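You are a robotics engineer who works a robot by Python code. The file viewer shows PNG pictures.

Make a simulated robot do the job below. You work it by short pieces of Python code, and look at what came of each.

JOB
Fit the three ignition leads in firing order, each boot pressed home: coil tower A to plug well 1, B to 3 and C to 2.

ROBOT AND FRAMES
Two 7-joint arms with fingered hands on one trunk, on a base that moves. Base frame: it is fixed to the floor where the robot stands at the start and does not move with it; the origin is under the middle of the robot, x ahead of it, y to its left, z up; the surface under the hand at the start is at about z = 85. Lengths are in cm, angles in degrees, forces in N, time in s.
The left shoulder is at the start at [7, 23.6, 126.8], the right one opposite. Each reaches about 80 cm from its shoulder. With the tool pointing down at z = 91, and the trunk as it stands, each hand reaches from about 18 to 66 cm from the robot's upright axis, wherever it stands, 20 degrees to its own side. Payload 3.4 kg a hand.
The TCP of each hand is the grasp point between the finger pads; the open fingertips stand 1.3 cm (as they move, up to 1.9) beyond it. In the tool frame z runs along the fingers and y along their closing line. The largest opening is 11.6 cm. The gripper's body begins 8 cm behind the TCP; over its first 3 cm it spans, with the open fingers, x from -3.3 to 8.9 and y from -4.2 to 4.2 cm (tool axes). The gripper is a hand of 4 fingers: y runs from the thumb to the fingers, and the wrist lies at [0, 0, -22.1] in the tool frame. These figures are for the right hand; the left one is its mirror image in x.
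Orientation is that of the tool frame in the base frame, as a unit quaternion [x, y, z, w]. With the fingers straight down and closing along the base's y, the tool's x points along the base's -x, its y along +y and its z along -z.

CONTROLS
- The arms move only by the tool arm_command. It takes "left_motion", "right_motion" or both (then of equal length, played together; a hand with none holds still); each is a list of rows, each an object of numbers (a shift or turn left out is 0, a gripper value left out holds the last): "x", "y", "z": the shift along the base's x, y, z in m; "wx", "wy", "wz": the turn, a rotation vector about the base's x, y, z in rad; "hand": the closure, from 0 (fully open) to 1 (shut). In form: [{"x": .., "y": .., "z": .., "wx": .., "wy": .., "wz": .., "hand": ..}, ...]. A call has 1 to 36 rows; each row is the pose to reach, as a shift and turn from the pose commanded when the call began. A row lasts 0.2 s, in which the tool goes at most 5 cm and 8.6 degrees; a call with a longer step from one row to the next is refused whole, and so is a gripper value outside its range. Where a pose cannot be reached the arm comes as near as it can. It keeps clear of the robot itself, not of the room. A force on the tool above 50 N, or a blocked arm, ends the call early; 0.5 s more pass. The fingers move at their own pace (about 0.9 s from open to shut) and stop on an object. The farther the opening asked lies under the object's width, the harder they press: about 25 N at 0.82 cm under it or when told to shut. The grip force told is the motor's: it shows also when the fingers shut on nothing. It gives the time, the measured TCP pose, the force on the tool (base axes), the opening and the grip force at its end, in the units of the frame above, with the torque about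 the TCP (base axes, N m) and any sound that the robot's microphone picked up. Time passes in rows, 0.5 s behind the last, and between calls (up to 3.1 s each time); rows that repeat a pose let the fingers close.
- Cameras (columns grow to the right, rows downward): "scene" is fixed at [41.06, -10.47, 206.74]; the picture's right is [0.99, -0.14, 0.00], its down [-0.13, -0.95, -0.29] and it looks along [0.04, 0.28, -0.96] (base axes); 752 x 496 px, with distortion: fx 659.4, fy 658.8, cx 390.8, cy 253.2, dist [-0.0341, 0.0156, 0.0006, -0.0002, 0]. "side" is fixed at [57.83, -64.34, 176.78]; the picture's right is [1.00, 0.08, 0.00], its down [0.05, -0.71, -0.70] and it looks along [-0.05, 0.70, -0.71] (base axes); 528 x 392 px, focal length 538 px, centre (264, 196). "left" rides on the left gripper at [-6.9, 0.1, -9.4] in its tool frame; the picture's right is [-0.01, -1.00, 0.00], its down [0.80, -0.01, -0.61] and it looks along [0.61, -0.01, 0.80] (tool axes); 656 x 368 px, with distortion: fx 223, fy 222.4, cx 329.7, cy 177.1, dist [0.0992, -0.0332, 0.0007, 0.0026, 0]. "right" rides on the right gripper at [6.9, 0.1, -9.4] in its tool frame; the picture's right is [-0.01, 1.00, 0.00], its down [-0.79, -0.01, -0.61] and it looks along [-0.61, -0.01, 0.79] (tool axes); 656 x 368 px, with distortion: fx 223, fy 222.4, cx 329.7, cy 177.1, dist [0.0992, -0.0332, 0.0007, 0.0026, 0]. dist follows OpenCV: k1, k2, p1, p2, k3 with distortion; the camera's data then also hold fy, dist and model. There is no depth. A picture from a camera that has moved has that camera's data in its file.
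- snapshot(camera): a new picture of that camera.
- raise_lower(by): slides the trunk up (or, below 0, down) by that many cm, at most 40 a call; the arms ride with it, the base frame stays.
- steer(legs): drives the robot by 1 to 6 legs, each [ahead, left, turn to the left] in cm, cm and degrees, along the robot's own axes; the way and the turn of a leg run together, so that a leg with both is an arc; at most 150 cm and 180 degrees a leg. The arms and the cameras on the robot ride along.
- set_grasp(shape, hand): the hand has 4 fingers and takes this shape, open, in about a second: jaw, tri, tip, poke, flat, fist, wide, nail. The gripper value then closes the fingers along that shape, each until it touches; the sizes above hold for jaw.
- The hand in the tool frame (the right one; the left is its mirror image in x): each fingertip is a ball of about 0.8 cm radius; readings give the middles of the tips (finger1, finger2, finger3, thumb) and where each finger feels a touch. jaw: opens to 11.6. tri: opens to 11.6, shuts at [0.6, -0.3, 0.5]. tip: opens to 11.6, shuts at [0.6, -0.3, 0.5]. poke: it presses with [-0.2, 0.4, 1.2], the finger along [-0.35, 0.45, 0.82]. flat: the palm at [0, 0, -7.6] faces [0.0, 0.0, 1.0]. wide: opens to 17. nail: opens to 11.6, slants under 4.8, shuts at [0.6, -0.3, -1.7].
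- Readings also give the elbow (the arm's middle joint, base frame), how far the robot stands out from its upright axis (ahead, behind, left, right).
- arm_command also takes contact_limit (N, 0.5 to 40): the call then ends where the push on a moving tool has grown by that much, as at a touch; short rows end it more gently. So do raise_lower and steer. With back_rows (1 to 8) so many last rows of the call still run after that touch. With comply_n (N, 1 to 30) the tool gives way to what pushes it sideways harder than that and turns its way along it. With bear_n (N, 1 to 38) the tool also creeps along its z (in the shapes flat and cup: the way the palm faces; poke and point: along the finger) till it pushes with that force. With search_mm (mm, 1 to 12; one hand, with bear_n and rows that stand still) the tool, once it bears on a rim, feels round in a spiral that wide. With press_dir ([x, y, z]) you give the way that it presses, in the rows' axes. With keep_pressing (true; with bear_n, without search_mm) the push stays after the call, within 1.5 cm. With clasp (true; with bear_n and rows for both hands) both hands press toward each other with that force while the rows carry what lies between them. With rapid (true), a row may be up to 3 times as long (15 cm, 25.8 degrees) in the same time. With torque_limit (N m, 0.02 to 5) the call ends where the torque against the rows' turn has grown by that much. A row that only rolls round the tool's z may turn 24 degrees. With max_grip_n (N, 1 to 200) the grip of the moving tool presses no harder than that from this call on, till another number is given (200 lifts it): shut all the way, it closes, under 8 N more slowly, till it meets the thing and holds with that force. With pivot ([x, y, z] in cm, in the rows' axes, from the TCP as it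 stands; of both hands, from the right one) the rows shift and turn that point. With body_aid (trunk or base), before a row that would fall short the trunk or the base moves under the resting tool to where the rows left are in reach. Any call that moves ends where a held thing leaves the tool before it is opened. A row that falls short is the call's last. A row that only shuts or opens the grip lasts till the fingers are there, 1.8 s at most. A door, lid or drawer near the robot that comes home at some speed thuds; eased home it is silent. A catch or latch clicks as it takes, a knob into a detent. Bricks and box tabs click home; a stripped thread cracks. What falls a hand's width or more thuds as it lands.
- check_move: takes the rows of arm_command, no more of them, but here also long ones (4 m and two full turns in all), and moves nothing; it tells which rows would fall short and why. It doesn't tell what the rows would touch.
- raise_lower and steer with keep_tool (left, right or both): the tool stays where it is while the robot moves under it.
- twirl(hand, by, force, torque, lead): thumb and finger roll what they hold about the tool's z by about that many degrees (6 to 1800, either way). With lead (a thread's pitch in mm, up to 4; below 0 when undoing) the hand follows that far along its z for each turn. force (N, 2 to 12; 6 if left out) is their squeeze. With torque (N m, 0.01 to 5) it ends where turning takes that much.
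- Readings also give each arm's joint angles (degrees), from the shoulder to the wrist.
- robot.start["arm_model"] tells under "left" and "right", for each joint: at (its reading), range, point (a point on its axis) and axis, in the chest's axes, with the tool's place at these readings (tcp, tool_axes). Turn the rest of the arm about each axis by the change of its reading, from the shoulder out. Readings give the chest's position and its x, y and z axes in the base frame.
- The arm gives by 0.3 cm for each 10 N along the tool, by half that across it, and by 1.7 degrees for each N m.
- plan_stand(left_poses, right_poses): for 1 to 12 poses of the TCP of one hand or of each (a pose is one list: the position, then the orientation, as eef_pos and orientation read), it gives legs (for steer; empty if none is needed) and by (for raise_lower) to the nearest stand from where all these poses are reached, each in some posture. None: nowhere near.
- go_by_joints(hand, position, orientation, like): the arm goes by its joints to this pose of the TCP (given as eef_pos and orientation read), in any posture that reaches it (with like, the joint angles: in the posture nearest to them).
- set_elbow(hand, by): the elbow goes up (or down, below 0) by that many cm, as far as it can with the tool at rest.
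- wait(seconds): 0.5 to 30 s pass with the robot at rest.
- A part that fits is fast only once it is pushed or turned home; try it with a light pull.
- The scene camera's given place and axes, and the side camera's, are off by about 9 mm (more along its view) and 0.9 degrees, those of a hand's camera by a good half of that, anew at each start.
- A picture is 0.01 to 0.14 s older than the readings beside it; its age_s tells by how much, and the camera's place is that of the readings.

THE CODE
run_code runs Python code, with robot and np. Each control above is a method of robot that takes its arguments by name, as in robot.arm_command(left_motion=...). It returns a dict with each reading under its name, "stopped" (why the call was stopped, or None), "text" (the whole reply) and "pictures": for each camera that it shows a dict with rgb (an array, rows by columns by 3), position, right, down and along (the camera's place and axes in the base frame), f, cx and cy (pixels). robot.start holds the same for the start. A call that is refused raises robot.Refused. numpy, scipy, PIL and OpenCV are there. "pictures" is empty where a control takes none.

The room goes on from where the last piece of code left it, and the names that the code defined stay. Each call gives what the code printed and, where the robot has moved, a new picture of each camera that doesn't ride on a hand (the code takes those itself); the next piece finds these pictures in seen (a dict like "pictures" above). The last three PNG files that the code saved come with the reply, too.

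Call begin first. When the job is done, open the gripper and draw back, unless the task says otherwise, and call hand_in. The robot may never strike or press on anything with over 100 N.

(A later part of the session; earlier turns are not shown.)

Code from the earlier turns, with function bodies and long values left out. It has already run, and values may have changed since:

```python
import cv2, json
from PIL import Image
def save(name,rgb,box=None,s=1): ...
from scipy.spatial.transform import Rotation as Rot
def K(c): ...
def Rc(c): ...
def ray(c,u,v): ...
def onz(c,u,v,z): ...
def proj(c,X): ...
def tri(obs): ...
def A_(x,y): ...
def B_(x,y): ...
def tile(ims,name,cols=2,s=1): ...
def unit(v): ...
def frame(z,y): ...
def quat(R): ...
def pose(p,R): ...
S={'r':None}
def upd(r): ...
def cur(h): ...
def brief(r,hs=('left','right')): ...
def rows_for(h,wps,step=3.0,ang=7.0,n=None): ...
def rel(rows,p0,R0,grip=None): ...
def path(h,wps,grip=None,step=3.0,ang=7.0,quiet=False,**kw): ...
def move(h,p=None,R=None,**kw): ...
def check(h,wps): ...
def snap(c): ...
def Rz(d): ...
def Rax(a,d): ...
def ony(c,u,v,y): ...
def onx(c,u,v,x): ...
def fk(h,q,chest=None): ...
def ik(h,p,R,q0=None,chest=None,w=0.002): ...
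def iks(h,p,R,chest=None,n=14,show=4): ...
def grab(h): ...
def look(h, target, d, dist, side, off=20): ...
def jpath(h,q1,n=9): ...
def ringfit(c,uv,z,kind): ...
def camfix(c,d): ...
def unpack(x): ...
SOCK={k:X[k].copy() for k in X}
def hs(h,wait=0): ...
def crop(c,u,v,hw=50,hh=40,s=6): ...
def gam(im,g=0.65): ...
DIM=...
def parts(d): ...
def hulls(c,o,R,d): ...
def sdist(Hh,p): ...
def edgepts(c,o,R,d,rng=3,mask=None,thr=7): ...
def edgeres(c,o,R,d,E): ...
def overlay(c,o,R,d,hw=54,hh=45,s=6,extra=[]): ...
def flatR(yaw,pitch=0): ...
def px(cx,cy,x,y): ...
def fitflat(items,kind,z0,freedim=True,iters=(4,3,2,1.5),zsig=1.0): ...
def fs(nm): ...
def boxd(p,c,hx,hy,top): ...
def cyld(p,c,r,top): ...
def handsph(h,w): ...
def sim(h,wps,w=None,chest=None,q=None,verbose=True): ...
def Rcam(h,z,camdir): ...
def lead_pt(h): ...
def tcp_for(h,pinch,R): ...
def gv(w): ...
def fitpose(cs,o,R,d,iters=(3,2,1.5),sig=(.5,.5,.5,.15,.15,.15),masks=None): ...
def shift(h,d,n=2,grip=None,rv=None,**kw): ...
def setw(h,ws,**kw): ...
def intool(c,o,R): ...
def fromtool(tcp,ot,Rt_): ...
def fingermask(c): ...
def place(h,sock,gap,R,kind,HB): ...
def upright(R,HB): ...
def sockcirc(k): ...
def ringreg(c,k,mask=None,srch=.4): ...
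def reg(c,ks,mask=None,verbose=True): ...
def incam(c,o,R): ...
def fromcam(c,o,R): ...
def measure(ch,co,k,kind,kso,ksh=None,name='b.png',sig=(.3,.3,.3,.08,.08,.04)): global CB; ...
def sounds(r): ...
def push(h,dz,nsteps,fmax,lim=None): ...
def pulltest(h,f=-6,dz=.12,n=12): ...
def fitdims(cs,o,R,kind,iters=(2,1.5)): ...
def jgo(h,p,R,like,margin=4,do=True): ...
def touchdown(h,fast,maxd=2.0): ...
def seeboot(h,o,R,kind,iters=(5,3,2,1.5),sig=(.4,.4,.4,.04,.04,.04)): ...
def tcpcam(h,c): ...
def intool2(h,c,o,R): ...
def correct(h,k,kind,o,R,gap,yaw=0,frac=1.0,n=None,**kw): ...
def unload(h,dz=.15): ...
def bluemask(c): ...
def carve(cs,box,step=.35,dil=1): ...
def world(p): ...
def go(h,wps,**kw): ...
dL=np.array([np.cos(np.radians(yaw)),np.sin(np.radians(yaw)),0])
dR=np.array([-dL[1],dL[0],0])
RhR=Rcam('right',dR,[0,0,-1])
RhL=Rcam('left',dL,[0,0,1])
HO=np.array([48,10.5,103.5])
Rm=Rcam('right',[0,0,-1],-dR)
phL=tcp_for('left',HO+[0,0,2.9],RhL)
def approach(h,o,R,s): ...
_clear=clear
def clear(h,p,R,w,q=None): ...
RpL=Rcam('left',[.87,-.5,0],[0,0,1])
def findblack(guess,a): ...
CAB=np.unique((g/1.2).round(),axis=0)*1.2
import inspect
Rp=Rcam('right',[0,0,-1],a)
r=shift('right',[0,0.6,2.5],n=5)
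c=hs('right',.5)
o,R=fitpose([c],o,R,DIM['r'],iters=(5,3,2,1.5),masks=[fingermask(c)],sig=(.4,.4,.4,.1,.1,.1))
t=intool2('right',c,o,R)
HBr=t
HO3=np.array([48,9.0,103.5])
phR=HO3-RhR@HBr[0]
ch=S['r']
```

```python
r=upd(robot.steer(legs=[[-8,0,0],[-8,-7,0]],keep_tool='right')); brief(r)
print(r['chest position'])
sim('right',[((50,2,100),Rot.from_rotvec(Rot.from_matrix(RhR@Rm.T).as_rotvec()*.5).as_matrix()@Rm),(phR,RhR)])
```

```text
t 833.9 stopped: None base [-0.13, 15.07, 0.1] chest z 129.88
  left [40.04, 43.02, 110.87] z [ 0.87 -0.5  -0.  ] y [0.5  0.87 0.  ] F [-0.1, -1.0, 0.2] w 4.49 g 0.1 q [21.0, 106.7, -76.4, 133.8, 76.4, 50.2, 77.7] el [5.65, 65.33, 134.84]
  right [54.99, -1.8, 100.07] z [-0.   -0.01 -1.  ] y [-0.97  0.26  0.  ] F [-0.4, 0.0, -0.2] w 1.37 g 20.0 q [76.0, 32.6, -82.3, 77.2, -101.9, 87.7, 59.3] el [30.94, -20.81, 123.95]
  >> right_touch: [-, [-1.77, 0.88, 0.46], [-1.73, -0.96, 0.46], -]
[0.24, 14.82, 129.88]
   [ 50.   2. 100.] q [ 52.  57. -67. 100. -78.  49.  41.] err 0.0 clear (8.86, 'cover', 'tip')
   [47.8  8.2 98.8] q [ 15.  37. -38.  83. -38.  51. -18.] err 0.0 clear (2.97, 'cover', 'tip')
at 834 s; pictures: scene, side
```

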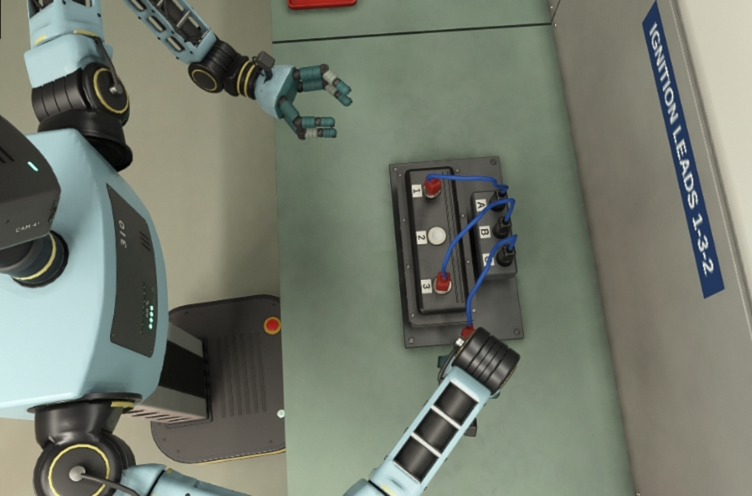

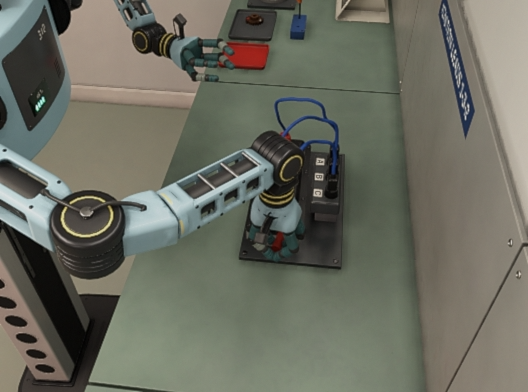

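```python
Rhalf=Rot.from_rotvec(Rot.from_matrix(RhR@Rm.T).as_rotvec()*.5).as_matrix()@Rm
go('right',[((50,2,100),Rhalf),(phR,RhR)],step=2,ang=6)
c=hs('right',.5); o,R=fromtool(tcpcam('right',c),*HBr)
o,R=fitpose([c],o,R,DIM['r'],iters=(5,3,2,1.5),masks=[fingermask(c)],sig=(.3,.3,.3,.1,.1,.1)); print(o,R.T)
t=intool2('right',c,o,R); print('pinch in tool',t[0]+t[1][:,2]*2.8,t[1].T)
save('b.png',overlay(c,o,R,DIM['r'],75,75,5)); save('c.png',c['rgb'],None,2)
phL3=tcp_for('left',o-R[:,2]*2.7,RhL); print(phL3)
sim('left',[((40,28,109),RhL),(phL3-dL*7,RhL)])
```

```text
t 839.6 stopped: None base [-0.12, 15.08, 0.1] chest z 129.76
  right [47.81, 8.0, 98.85] z [0.27 0.96 0.  ] y [-0.96  0.27 -0.  ] F [0.5, -0.2, -0.9] w 1.37 g 20.1 q [15.9, 39.6, -40.6, 84.0, -34.2, 49.5, -20.9] el [15.42, -24.95, 108.97]
  >> right_touch: [-, [-1.88, 0.92, 0.4], [-1.78, -0.94, 0.41], -]
[ 48.09   8.96 103.62] [[-0.22 -0.97  0.01]
 [-0.97  0.22 -0.01]
 [ 0.01 -0.01 -1.  ]]
pinch in tool [-2.01  0.05  0.96] [[-0.01 -0.05 -1.  ]
 [ 0.01  1.   -0.05]
 [ 1.   -0.01 -0.  ]]
[ 47.63   9.09 108.22]
   [ 40.  28. 109.] q [ 25.  66. -86. 141. 114.  67.  13.] err 0.77 clear (10.4, 'cable', 'tip')
   [ 40.9  10.9 108.2] q [ 26.  24. -87. 122. 120.  76.  -8.] err 0.0 clear (4.09, 'other knuckle', 'tip')
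at 840 s; pictures: scene, side, b.png, c.png
```

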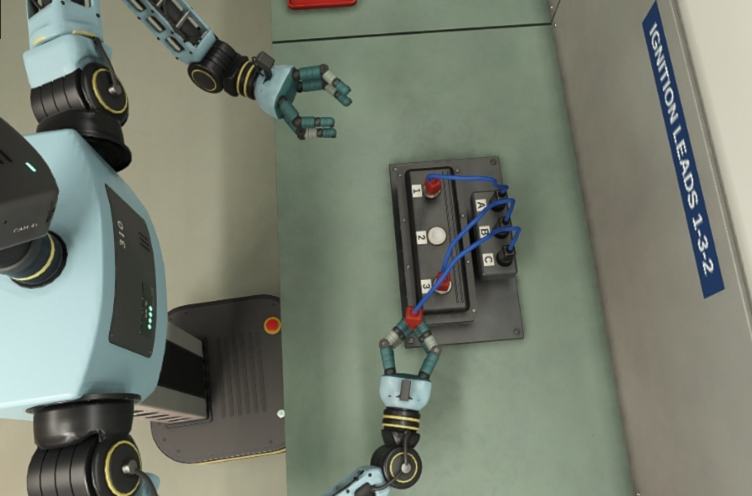

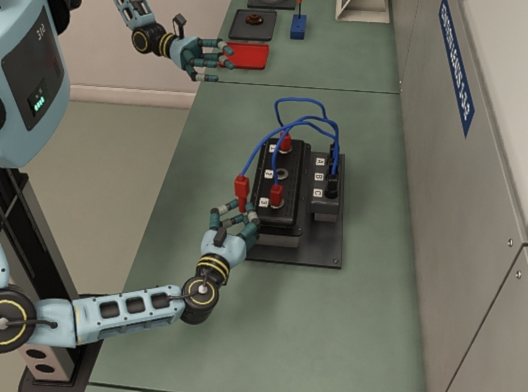

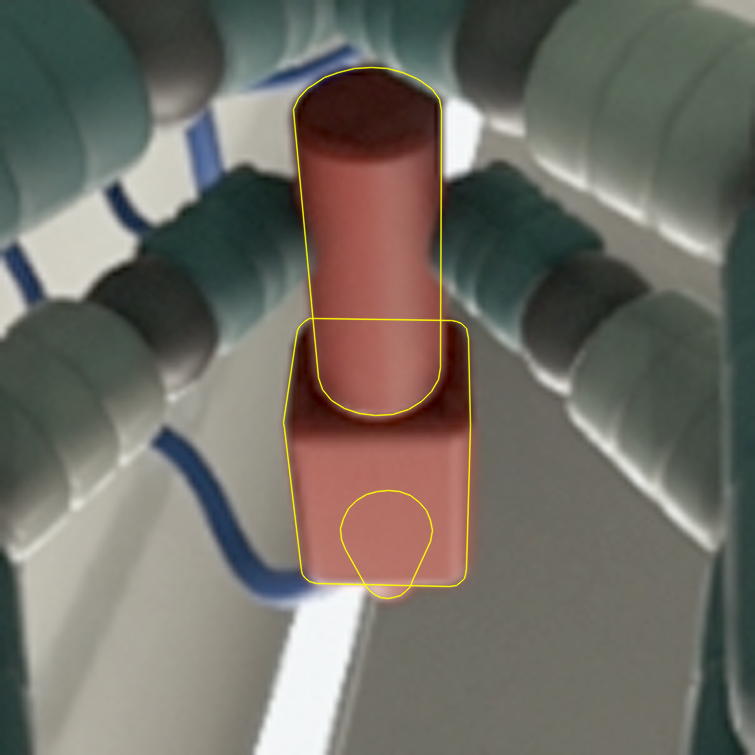

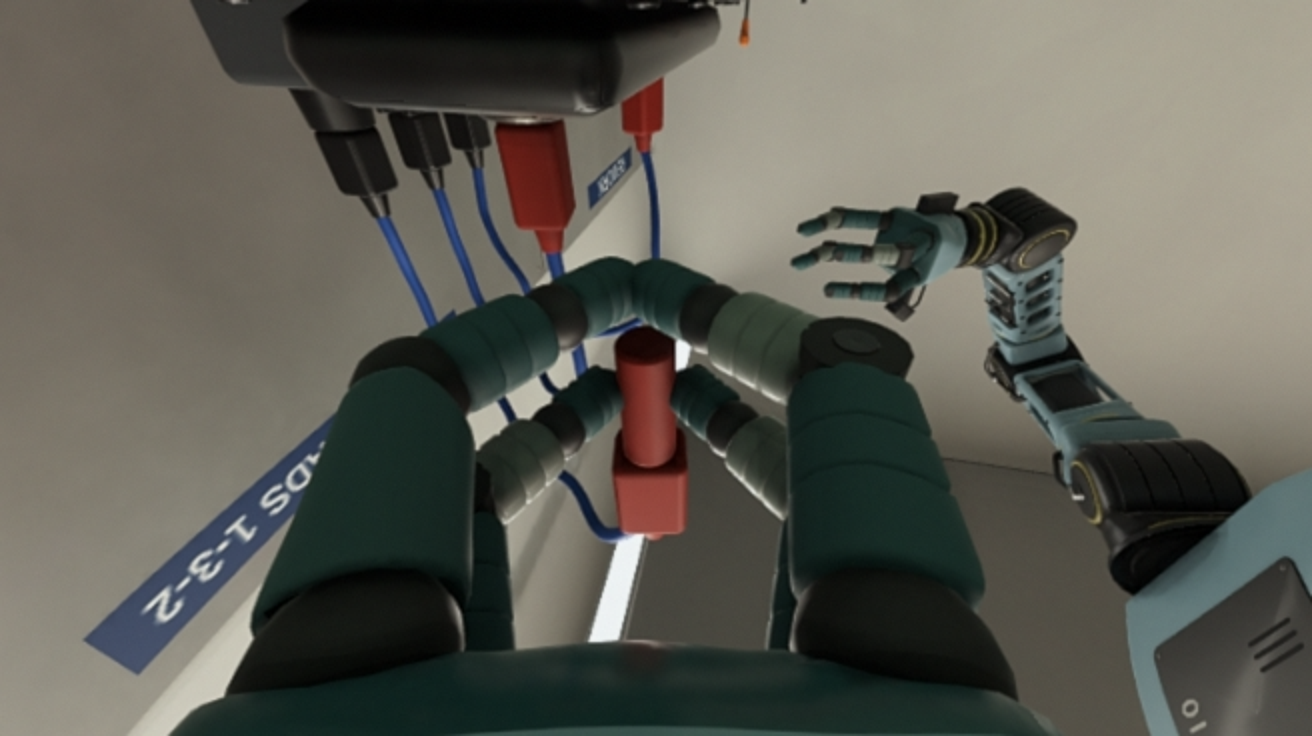

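```python
wps=[((42.5,36,110),RpL),((42.5,24,109),Rcam('left',Rz(-22)@np.array([1,0,0]),[0,0,1])),(phL3-dL*7,RhL)]
w=sim('left',wps)
go('left',wps)
cL=hs('left',.5); cR=hs('right')
o,R=fitpose([cL,cR],o,R,DIM['r'],iters=(8,5,3,2,1.5),masks=[fingermask(cL),fingermask(cR)],sig=(.4,.4,.4,.05,.05,.05)); print(o,R.T)
tile([overlay(cc,o,R,DIM['r'],75,75,4) for cc in (cL,cR)],'b.png'); save('c.png',cL['rgb'],None,2)
```

```text
[ 42.5  36.  110. ] q [ 24.  92. -74. 136.  92.  42.  56.] err 0.0 clear (10.38, 'cable', 'tip')
   [ 42.5  24.  109. ] q [ 24.  60. -77. 137. 120.  55.   9.] err 0.0 clear (7.44, 'cable', 'tip')
   [ 40.9  10.9 108.2] q [ 22.  23. -83. 122. 118.  72. -11.] err 0.0 clear (4.09, 'other knuckle', 'tip')
t 846.0 stopped: None base [-0.12, 15.08, 0.1] chest z 129.89
  left [40.86, 10.95, 108.28] z [ 0.97 -0.26  0.  ] y [0.26 0.97 0.  ] F [-0.1, 0.0, 0.0] w 4.49 g 0.0 q [20.2, 24.1, -82.1, 122.2, 116.8, 71.5, -10.7] el [16.23, 46.8, 105.52]
  >> right_touch: [-, [-1.84, 0.91, 0.45], [-1.81, -0.87, 0.34], -]
[ 47.88   8.45 103.46] [[-0.25 -0.97  0.02]
 [-0.97  0.25 -0.01]
 [ 0.   -0.03 -1.  ]]
at 847 s; pictures: scene, side, b.png, c.png
```

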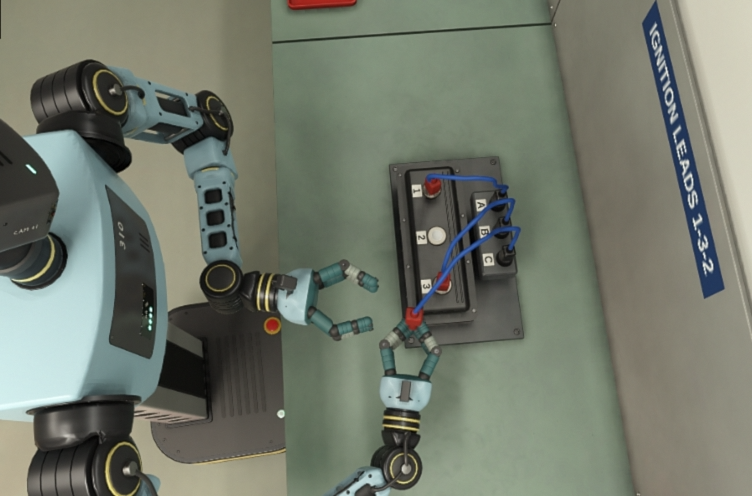

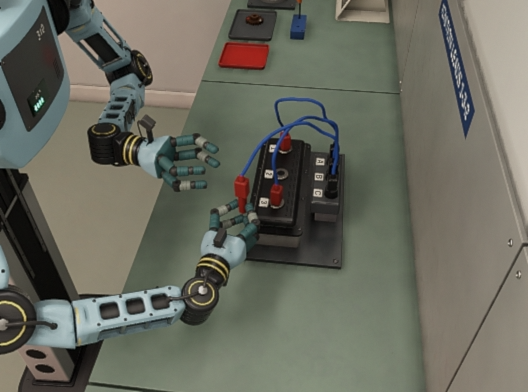

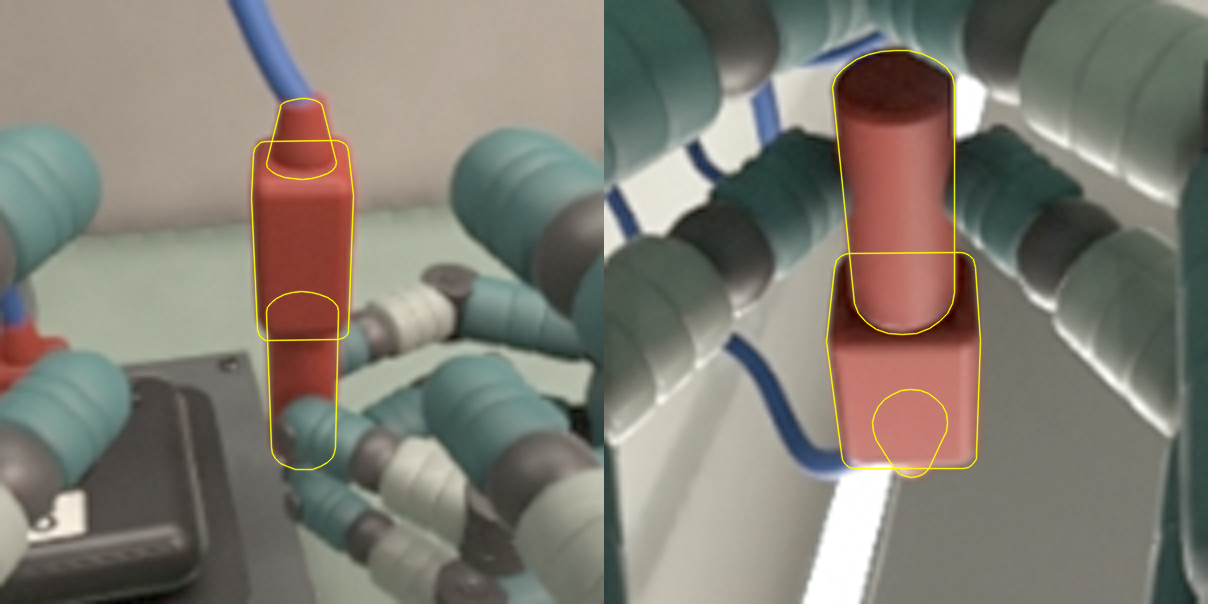

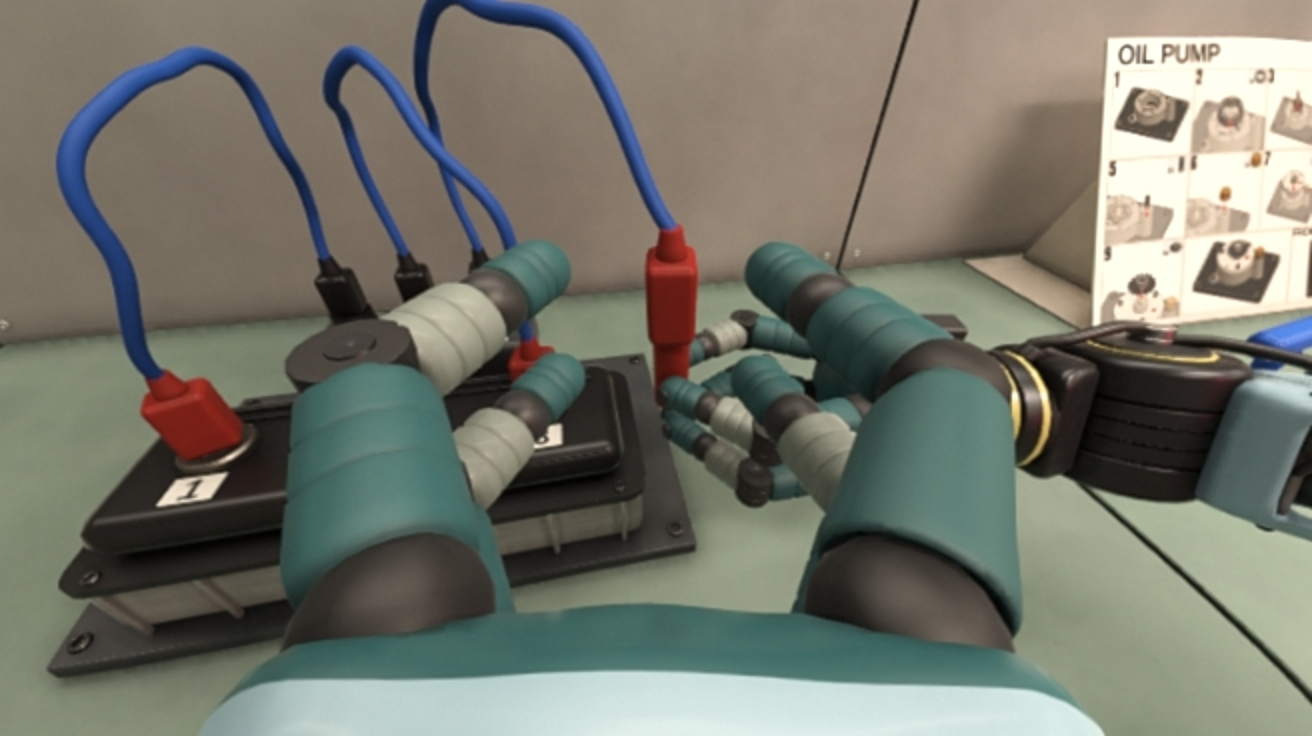

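```python
c,o,R=approach('left',o,R,2.7)
cL=hs('left',.5); cR=hs('right')
o2,R2=fitpose([cL,cR],o,R,DIM['r'],iters=(8,5,3,2,1.5),masks=[fingermask(cL),fingermask(cR)],sig=(.4,.4,.4,.05,.05,.05)); print(o2,R2.T)
t=intool2('left',cL,o2,R2); print('two-view pinch in tool',t[0]-t[1][:,2]*2.7,t[1].T, 'want',lead_pt('left'))
print(S['r']['left_fingertips'])
tile([overlay(cc,o2,R2,DIM['r'],85,85,4) for cc in (cL,cR)],'b.png'); save('c.png',cR['rgb'],(230,150,430,330),5)
```

```text
t 849.8 stopped: None base [-0.12, 15.08, 0.1] chest z 129.89
  left [44.61, 9.53, 108.05] z [ 0.97 -0.25  0.  ] y [ 0.25  0.97 -0.03] F [-0.6, 0.5, -0.6] w 4.49 g 0.0 q [22.7, 19.6, -78.5, 115.3, 120.0, 68.2, -8.7] el [17.44, 45.01, 105.53]
  >> right_touch: [-, [-2.01, 0.91, 0.45], [-1.83, -0.94, 0.35], -]
pinch point in tool [ 1.95 -0.    3.47]
[ 2.92 -0.76 -0.04]
t 852.8 stopped: None base [-0.12, 15.08, 0.1] chest z 129.84
  left [47.47, 8.71, 108.03] z [ 0.97 -0.25  0.  ] y [ 0.25  0.97 -0.03] F [-0.7, 0.3, -0.3] w 4.49 g 0.1 q [26.0, 17.5, -76.8, 110.5, 123.0, 65.9, -7.7] el [19.1, 43.99, 106.1]
  right [47.75, 7.82, 98.82] z [0.27 0.96 0.  ] y [-0.96  0.27  0.  ] F [-0.1, 0.0, 0.4] w 1.37 g 20.2 q [15.8, 39.6, -40.6, 84.3, -34.2, 49.3, -20.8] el [15.19, -24.88, 108.94]
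  >> right_touch: [-, [-1.93, 0.93, 0.37], [-1.74, -0.86, 0.42], -]
pinch point in tool [ 1.85 -0.02  0.53] [[ 0.01 -1.   -0.01]
 [-0.03  0.01 -1.  ]
 [ 1.    0.01 -0.03]]
[ 47.9    8.51 103.53] [[-0.26 -0.97  0.02]
 [-0.97  0.26 -0.01]
 [ 0.01 -0.02 -1.  ]]
two-view pinch in tool [ 1.76 -0.02  0.32] [[ 0.01 -1.   -0.01]
 [ 0.01  0.01 -1.  ]
 [ 1.    0.01  0.01]] want [1.9  0.   0.45]
[[-1.91, 3.21, 0.45], [1.92, 3.09, 0.55], [1.93, -3.19, 0.49], [-1.9, -3.09, 0.51]]
at 855 s; pictures: scene, side, a.png, b.png, c.png
```

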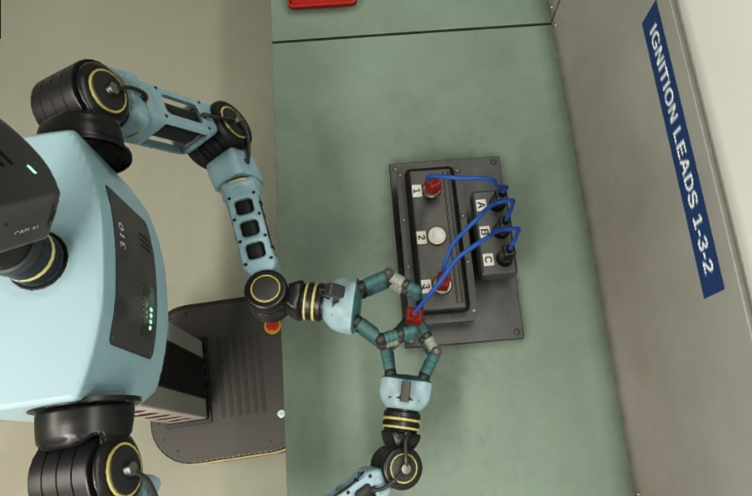

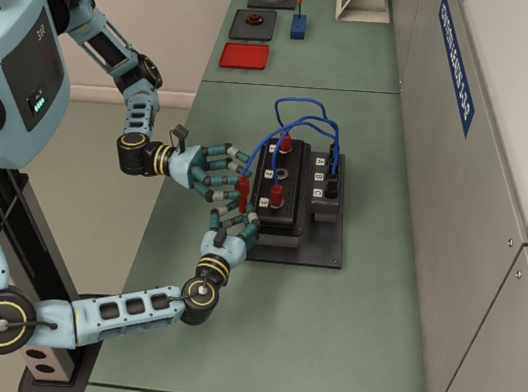

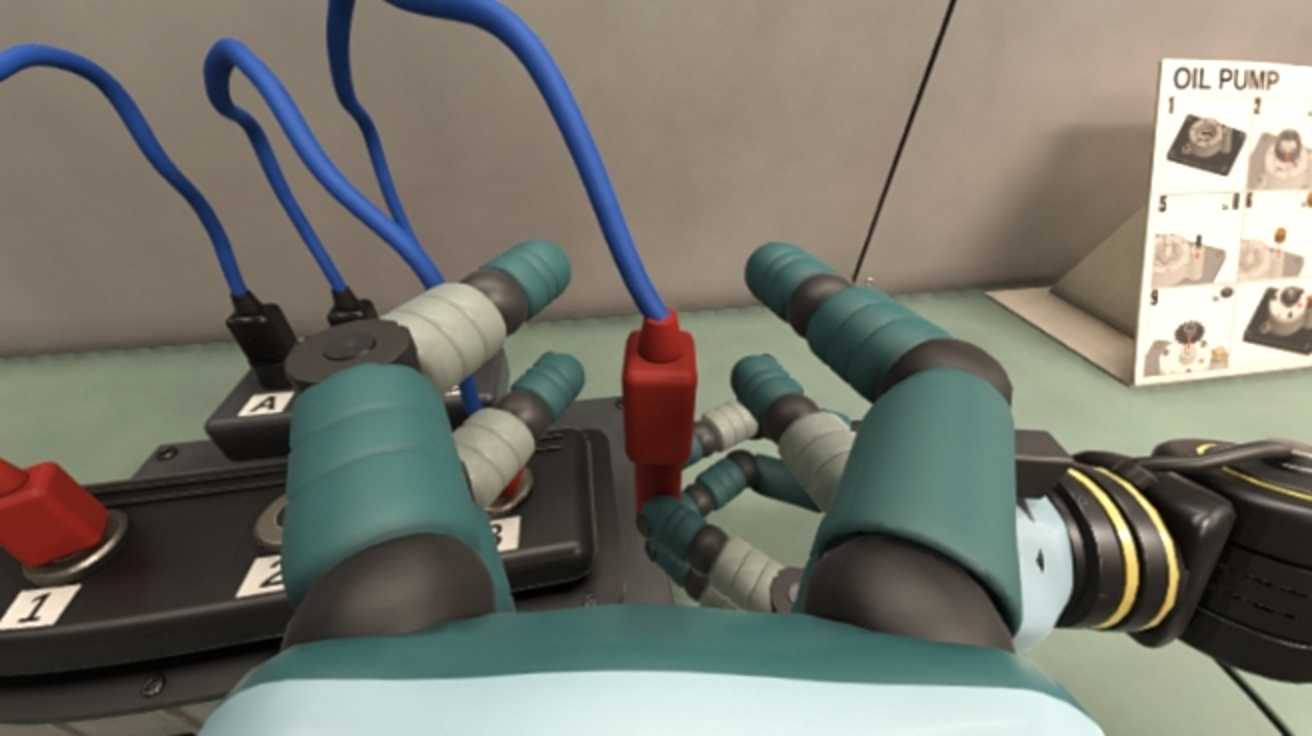

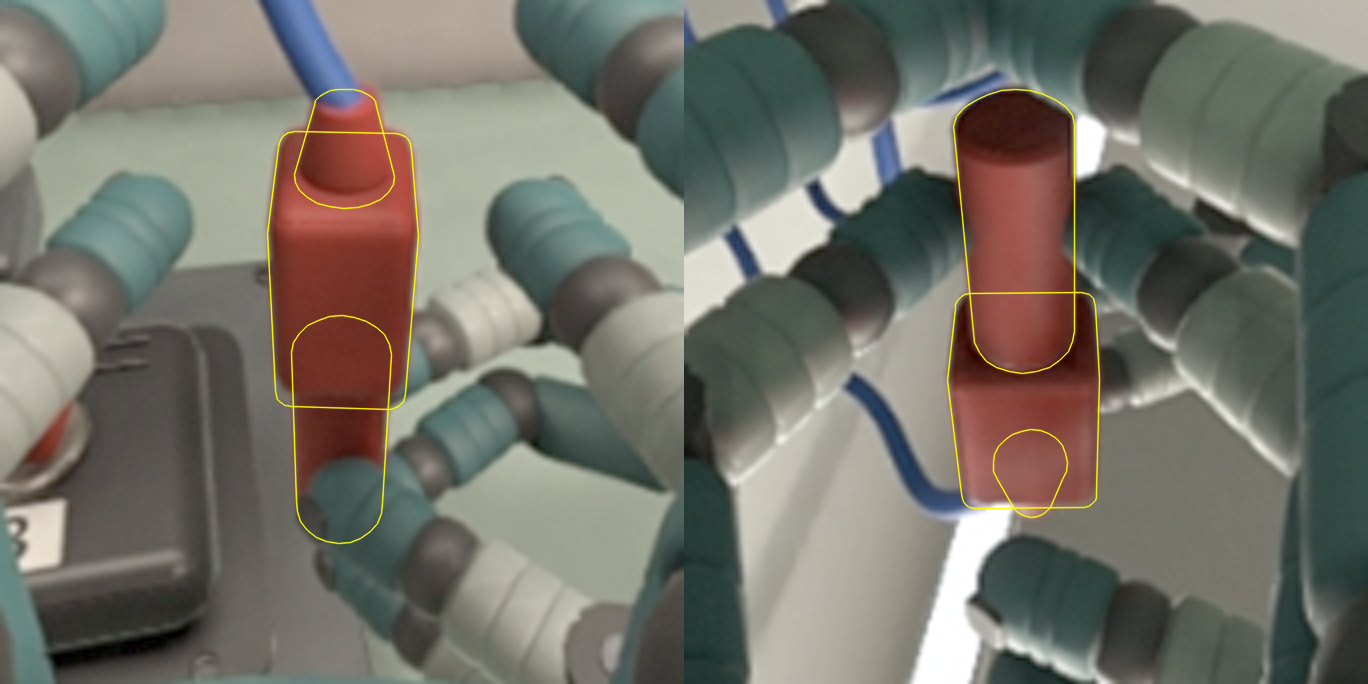

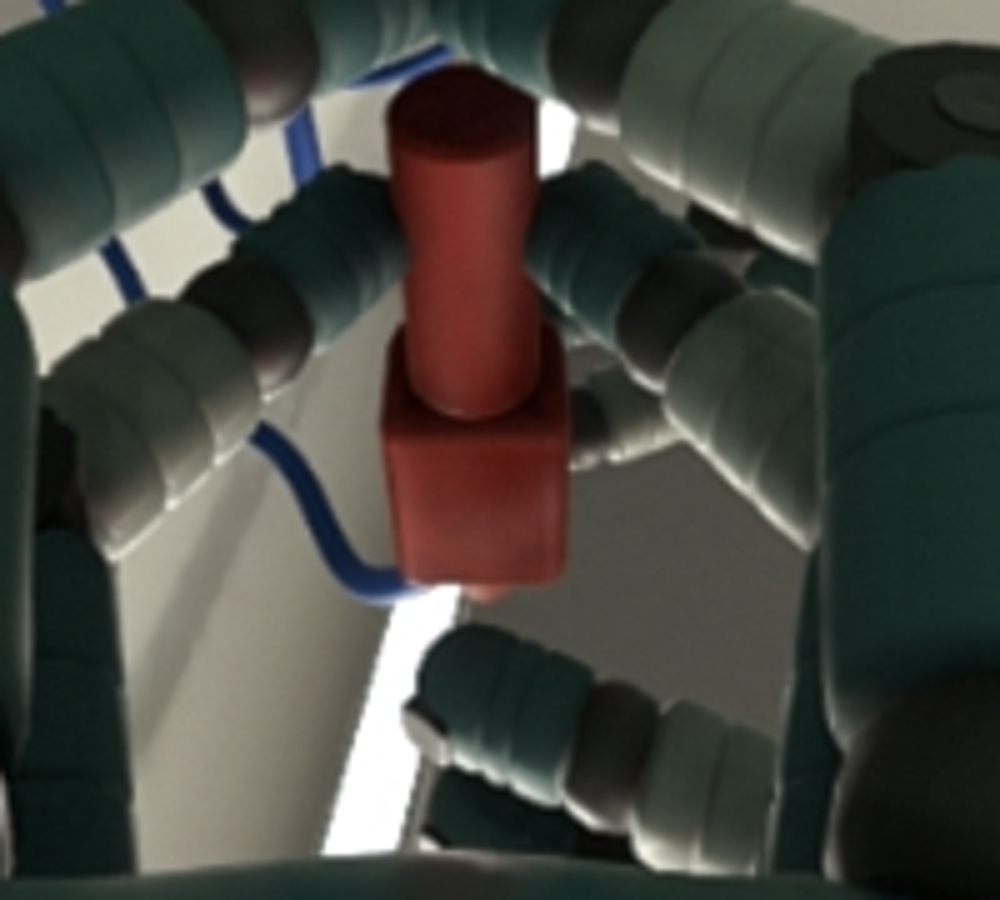

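```python
r=setw('left',[3.8,3.2,2.7,2.3,2.0,1.6,1.2,0.8,0.4,0.4,0.4])
brief(r)
print(r['left_finger_force'], r.get('left_touch'))
cL=hs('left',.5); cR=hs('right')
o2,R2=fitpose([cL,cR],o2,R2,DIM['r'],iters=(5,3,2,1.5),masks=[fingermask(cL),fingermask(cR)],sig=(.4,.4,.4,.05,.05,.05)); print(o2,R2.T)
t=intool2('left',cL,o2,R2); print('two-view pinch in tool',t[0]-t[1][:,2]*2.7,t[1].T)
tile([overlay(cc,o2,R2,DIM['r'],85,85,4) for cc in (cL,cR)],'b.png')
```

```text
t 867.6 stopped: None base [-0.12, 15.08, 0.1] chest z 129.84
  left [47.46, 8.71, 108.05] z [ 0.97 -0.25  0.  ] y [ 0.25  0.97 -0.03] F [-0.23, -0.17, 0.11] w 1.08 g 21.1 q [26.0, 17.5, -76.8, 110.6, 123.0, 65.9, -7.7] el [19.1, 43.99, 106.1]
  >> left_touch: [-, [1.89, 1.16, 0.47], [1.85, -1.1, 0.55], -]
  >> right_touch: [-, [-1.89, 0.89, 0.32], [-1.86, -0.89, 0.35], -]
  tips [[-1.92, 0.3, 0.0], [1.92, 1.63, 0.53], [1.93, -1.63, 0.54], [-1.9, -0.72, 0.2]]
t 867.6 stopped: None base [-0.12, 15.08, 0.1] chest z 129.84
  left [47.46, 8.71, 108.05] z [ 0.97 -0.25  0.  ] y [ 0.25  0.97 -0.03] F [-0.23, -0.17, 0.11] w 1.08 g 21.1 q [26.0, 17.5, -76.8, 110.6, 123.0, 65.9, -7.7] el [19.1, 43.99, 106.1]
  right [47.75, 7.82, 98.82] z [0.27 0.96 0.  ] y [-0.96  0.27  0.  ] F [-0.07, 0.03, -0.34] w 1.37 g 19.9 q [15.8, 39.6, -40.6, 84.2, -34.3, 49.3, -20.8] el [15.19, -24.88, 108.94]
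  >> left_touch: [-, [1.89, 1.16, 0.47], [1.85, -1.1, 0.55], -]
  >> right_touch: [-, [-1.89, 0.89, 0.32], [-1.86, -0.89, 0.35], -]
21.1 [None, [1.89, 1.16, 0.47], [1.85, -1.1, 0.55], None]
[ 47.92   8.54 103.54] [[-0.24 -0.97  0.03]
 [-0.97  0.24 -0.01]
 [ 0.   -0.03 -1.  ]]
two-view pinch in tool [1.74 0.06 0.34] [[-0.   -1.    0.01]
 [ 0.01 -0.01 -1.  ]
 [ 1.   -0.    0.01]]
at 868 s; pictures: scene, side, b.png
```

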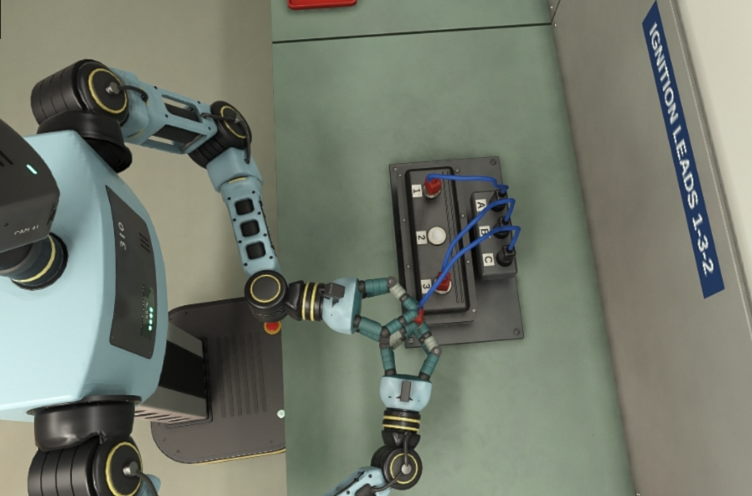

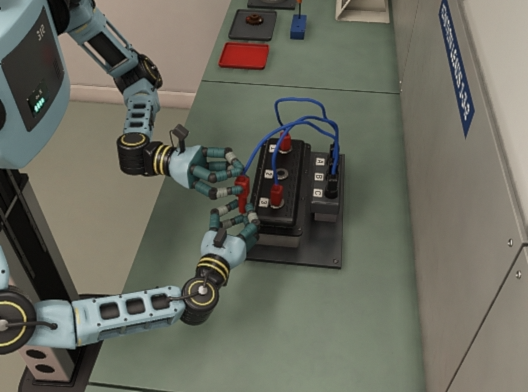

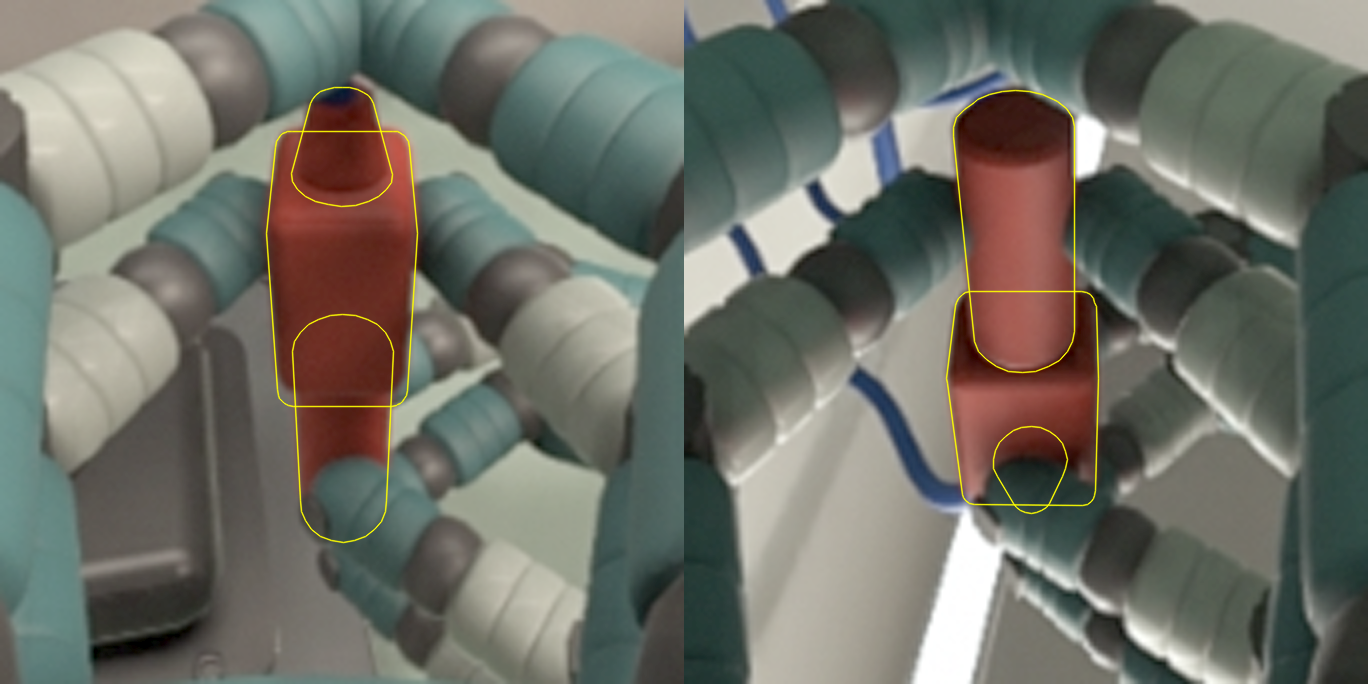

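```python
setw('right',[1.5,2.2,3.0,3.6,3.6])
r=shift('right',-dR*9,n=8,contact_limit=4); brief(r)
cL=hs('left',.5); cR=hs('right')
o2,R2=fitpose([cL,cR],o2,R2,DIM['r'],iters=(5,3,2,1.5),masks=[fingermask(cL),fingermask(cR)],sig=(.4,.4,.4,.08,.08,.08)); print(o2,R2.T)
HB=intool2('left',cL,o2,R2); CB=incam(cL,o2,R2); print('HB',HB[0],HB[1].T)
tile([overlay(cc,o2,R2,DIM['r'],85,85,4) for cc in (cL,cR)],'b.png'); save('c.png',cR['rgb'],None,2)
```

```text
t 873.0 stopped: None base [-0.12, 15.08, 0.1] chest z 129.84
  right [47.89, 8.09, 98.82] z [0.26 0.97 0.  ] y [-0.97  0.26  0.  ] F [-0.02, -0.15, 0.04] w 3.56 g 0.2 q [16.3, 39.4, -40.9, 83.8, -34.4, 49.7, -20.5] el [15.43, -24.72, 108.69]
  >> left_touch: [-, [1.91, 1.11, 0.48], [1.96, -1.12, 0.5], -]
  tips [[1.86, 2.49, 0.47], [-1.91, 2.64, 0.53], [-2.01, -2.6, 0.45], [1.89, -2.66, 0.57]]
t 877.1 stopped: None base [-0.12, 15.08, 0.1] chest z 129.82
  left [47.46, 8.68, 108.04] z [ 0.97 -0.25  0.  ] y [ 0.25  0.97 -0.02] F [-0.2, 0.2, -0.5] w 1.06 g 21.1 q [26.0, 17.5, -76.8, 110.5, 123.0, 65.9, -7.7] el [19.35, 43.93, 105.82]
  right [45.54, -0.72, 98.92] z [0.26 0.97 0.  ] y [-0.97  0.26  0.  ] F [0.5, 0.6, -0.2] w 3.56 g 0.2 q [9.0, 49.1, -33.8, 84.1, -28.0, 59.4, -24.1] el [12.37, -28.53, 111.24]
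  >> left_touch: [-, [1.89, 1.1, 0.49], [1.95, -1.12, 0.52], -]
[ 47.98   8.52 103.56] [[-0.24 -0.97  0.02]
 [-0.97  0.24 -0.02]
 [ 0.02 -0.03 -1.  ]]
HB [4.43 0.06 0.43] [[-0.   -1.    0.01]
 [ 0.02 -0.01 -1.  ]
 [ 1.   -0.    0.02]]
at 878 s; pictures: scene, side, b.png, c.png
```

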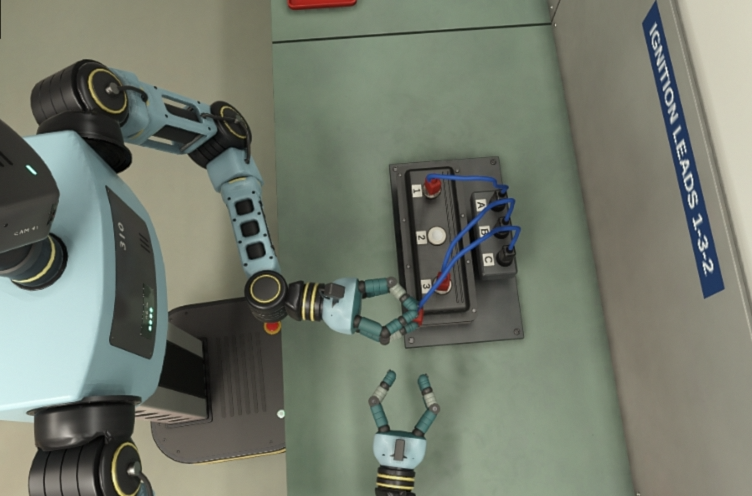

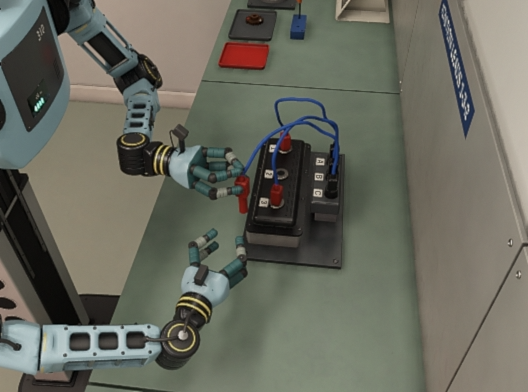

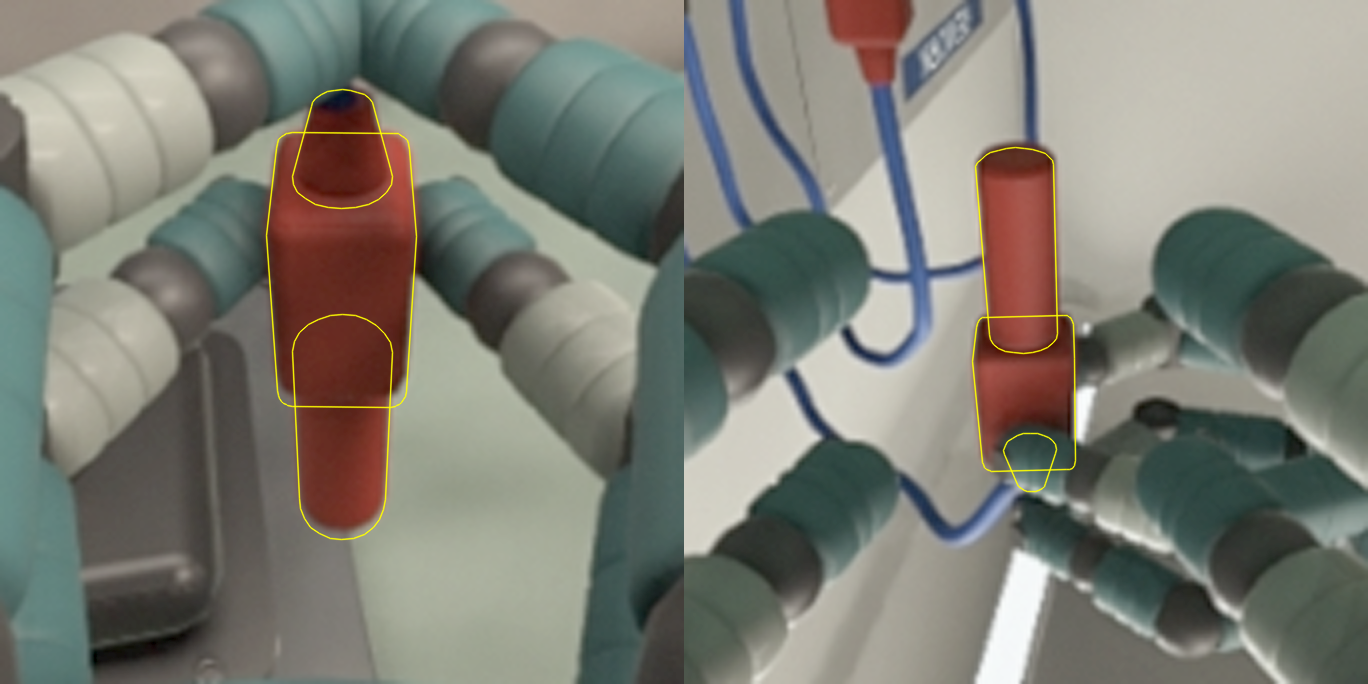

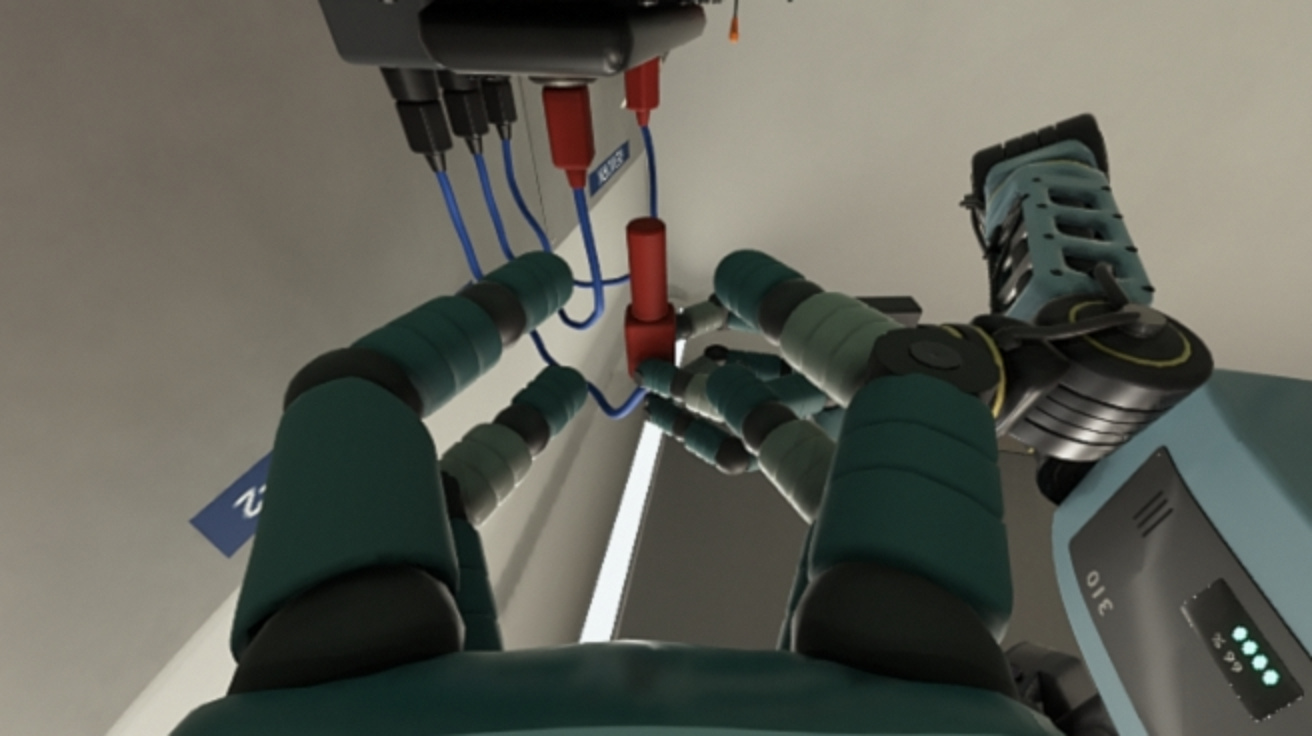

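```python
Rw=upright(Rcam('left',Rz(-3.5)@np.array([1,0,0]),[0,0,1]),HB)
pw=place('left','w2',1.0,Rw,'r',HB); print(pw)
p0=cur('left')[0]
wpsL=[(p0+[0,1,5],None),((48,17,114),Rw),((49,pw[1]+.3,113),Rw)]
sim('left',wpsL+[((pw[0]-1,pw[1],109),Rw),(pw,Rw),(pw-[0,0,5.7],Rw)])
for az,dist,side in [(-115,24,[0,0,-1]),(-115,22,[0,0,1]),(-68,23,[0,0,1]),(-68,23,[0,0,-1])]:
    d=[np.cos(np.radians(az)),np.sin(np.radians(az)),.28]
    p,Ro=look('right',SOCK['w2']+[0,0,2],d,dist,side); q,e=ik('right',p,Ro); print(az,dist,side,p.round(1),q.round(0),round(e,2),_clear('right',p,Ro,3.6,q))
```

```text
[ 54.69  24.65 104.66]
   [ 47.5   9.7 113. ] q [ 29.  19. -74. 119. 130.  69. -16.] err 0.0 clear (3.98, 'cable', 'tip')
   [ 48.  17. 114.] q [ 26.  24. -69. 126. 130.  77. -19.] err 0.0 clear (4.14, 'cable', 'tip')
   [ 49.   24.9 113. ] q [ 23.  42. -64. 133. 134.  70. -11.] err 0.0 clear (3.0, 'cable', 'tip')
   [ 53.7  24.6 109. ] q [ 25.  38. -64. 119. 133.  63.  -5.] err 0.0 clear (-0.15, 'cable', 'link')
   [ 54.7  24.6 104.7] q [ 24.  36. -66. 110. 126.  60.   3.] err 0.0 clear (0.2, 'cable', 'knuckle')
   [54.7 24.6 99. ] q [ 23.  33. -69.  99. 118.  58.  13.] err 0.0 clear (1.37, 'cover', 'knuckle')
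-115 24 [0, 0, -1] [ 50.2  14.3 103.4] [  25.   29.  -36.  108. -119.   59.   65.] 0.0 (-0.35, 'cable', 'tip')
-115 22 [0, 0, 1] [50.3 14.5 96.5] [ 35.  36. -76.  77.  17.  37. 119.] 0.0 (-1.01, 'cover', 'link')
-68 23 [0, 0, 1] [59.6 13.3 96.8] [  40.    4.  -10.   46.  -90.   89. -169.] 11.75 (-0.74, 'cover', 'link')
-68 23 [0, 0, -1] [ 59.   15.  103.1] [ 74.  -1. -68.  11. -62.  88. -15.] 1.82 (0.36, 'cable', 'link')
at 878 s; pictures: none, as the robot has not moved
```

```python
print(np.array(CAB).shape)
s=fs('scene'); s2=fs('side')
def dots(c,P,box,sc):
    im=cv2.resize(c['rgb'][box[1]:box[3],box[0]:box[2]],None,fx=sc,fy=sc,interpolation=cv2.INTER_CUBIC).copy()
    for p in P:
        u=np.array(proj(c,p)).ravel(); cv2.circle(im,(int((u[0]-box[0]+.5)*sc),int((u[1]-box[1]+.5)*sc)),2,(255,255,0),-1)
    return im
Image.fromarray(dots(s,CAB,(390,150,550,340),5)).save('a.png')
Image.fromarray(dots(s2,CAB,(220,80,370,240),5)).save('b.png')
Image.fromarray(dots(cL,CAB,(0,0,400,300),3)).save('c.png')
```

```text
(257, 3)
at 880 s; pictures: a.png, b.png, c.png
```

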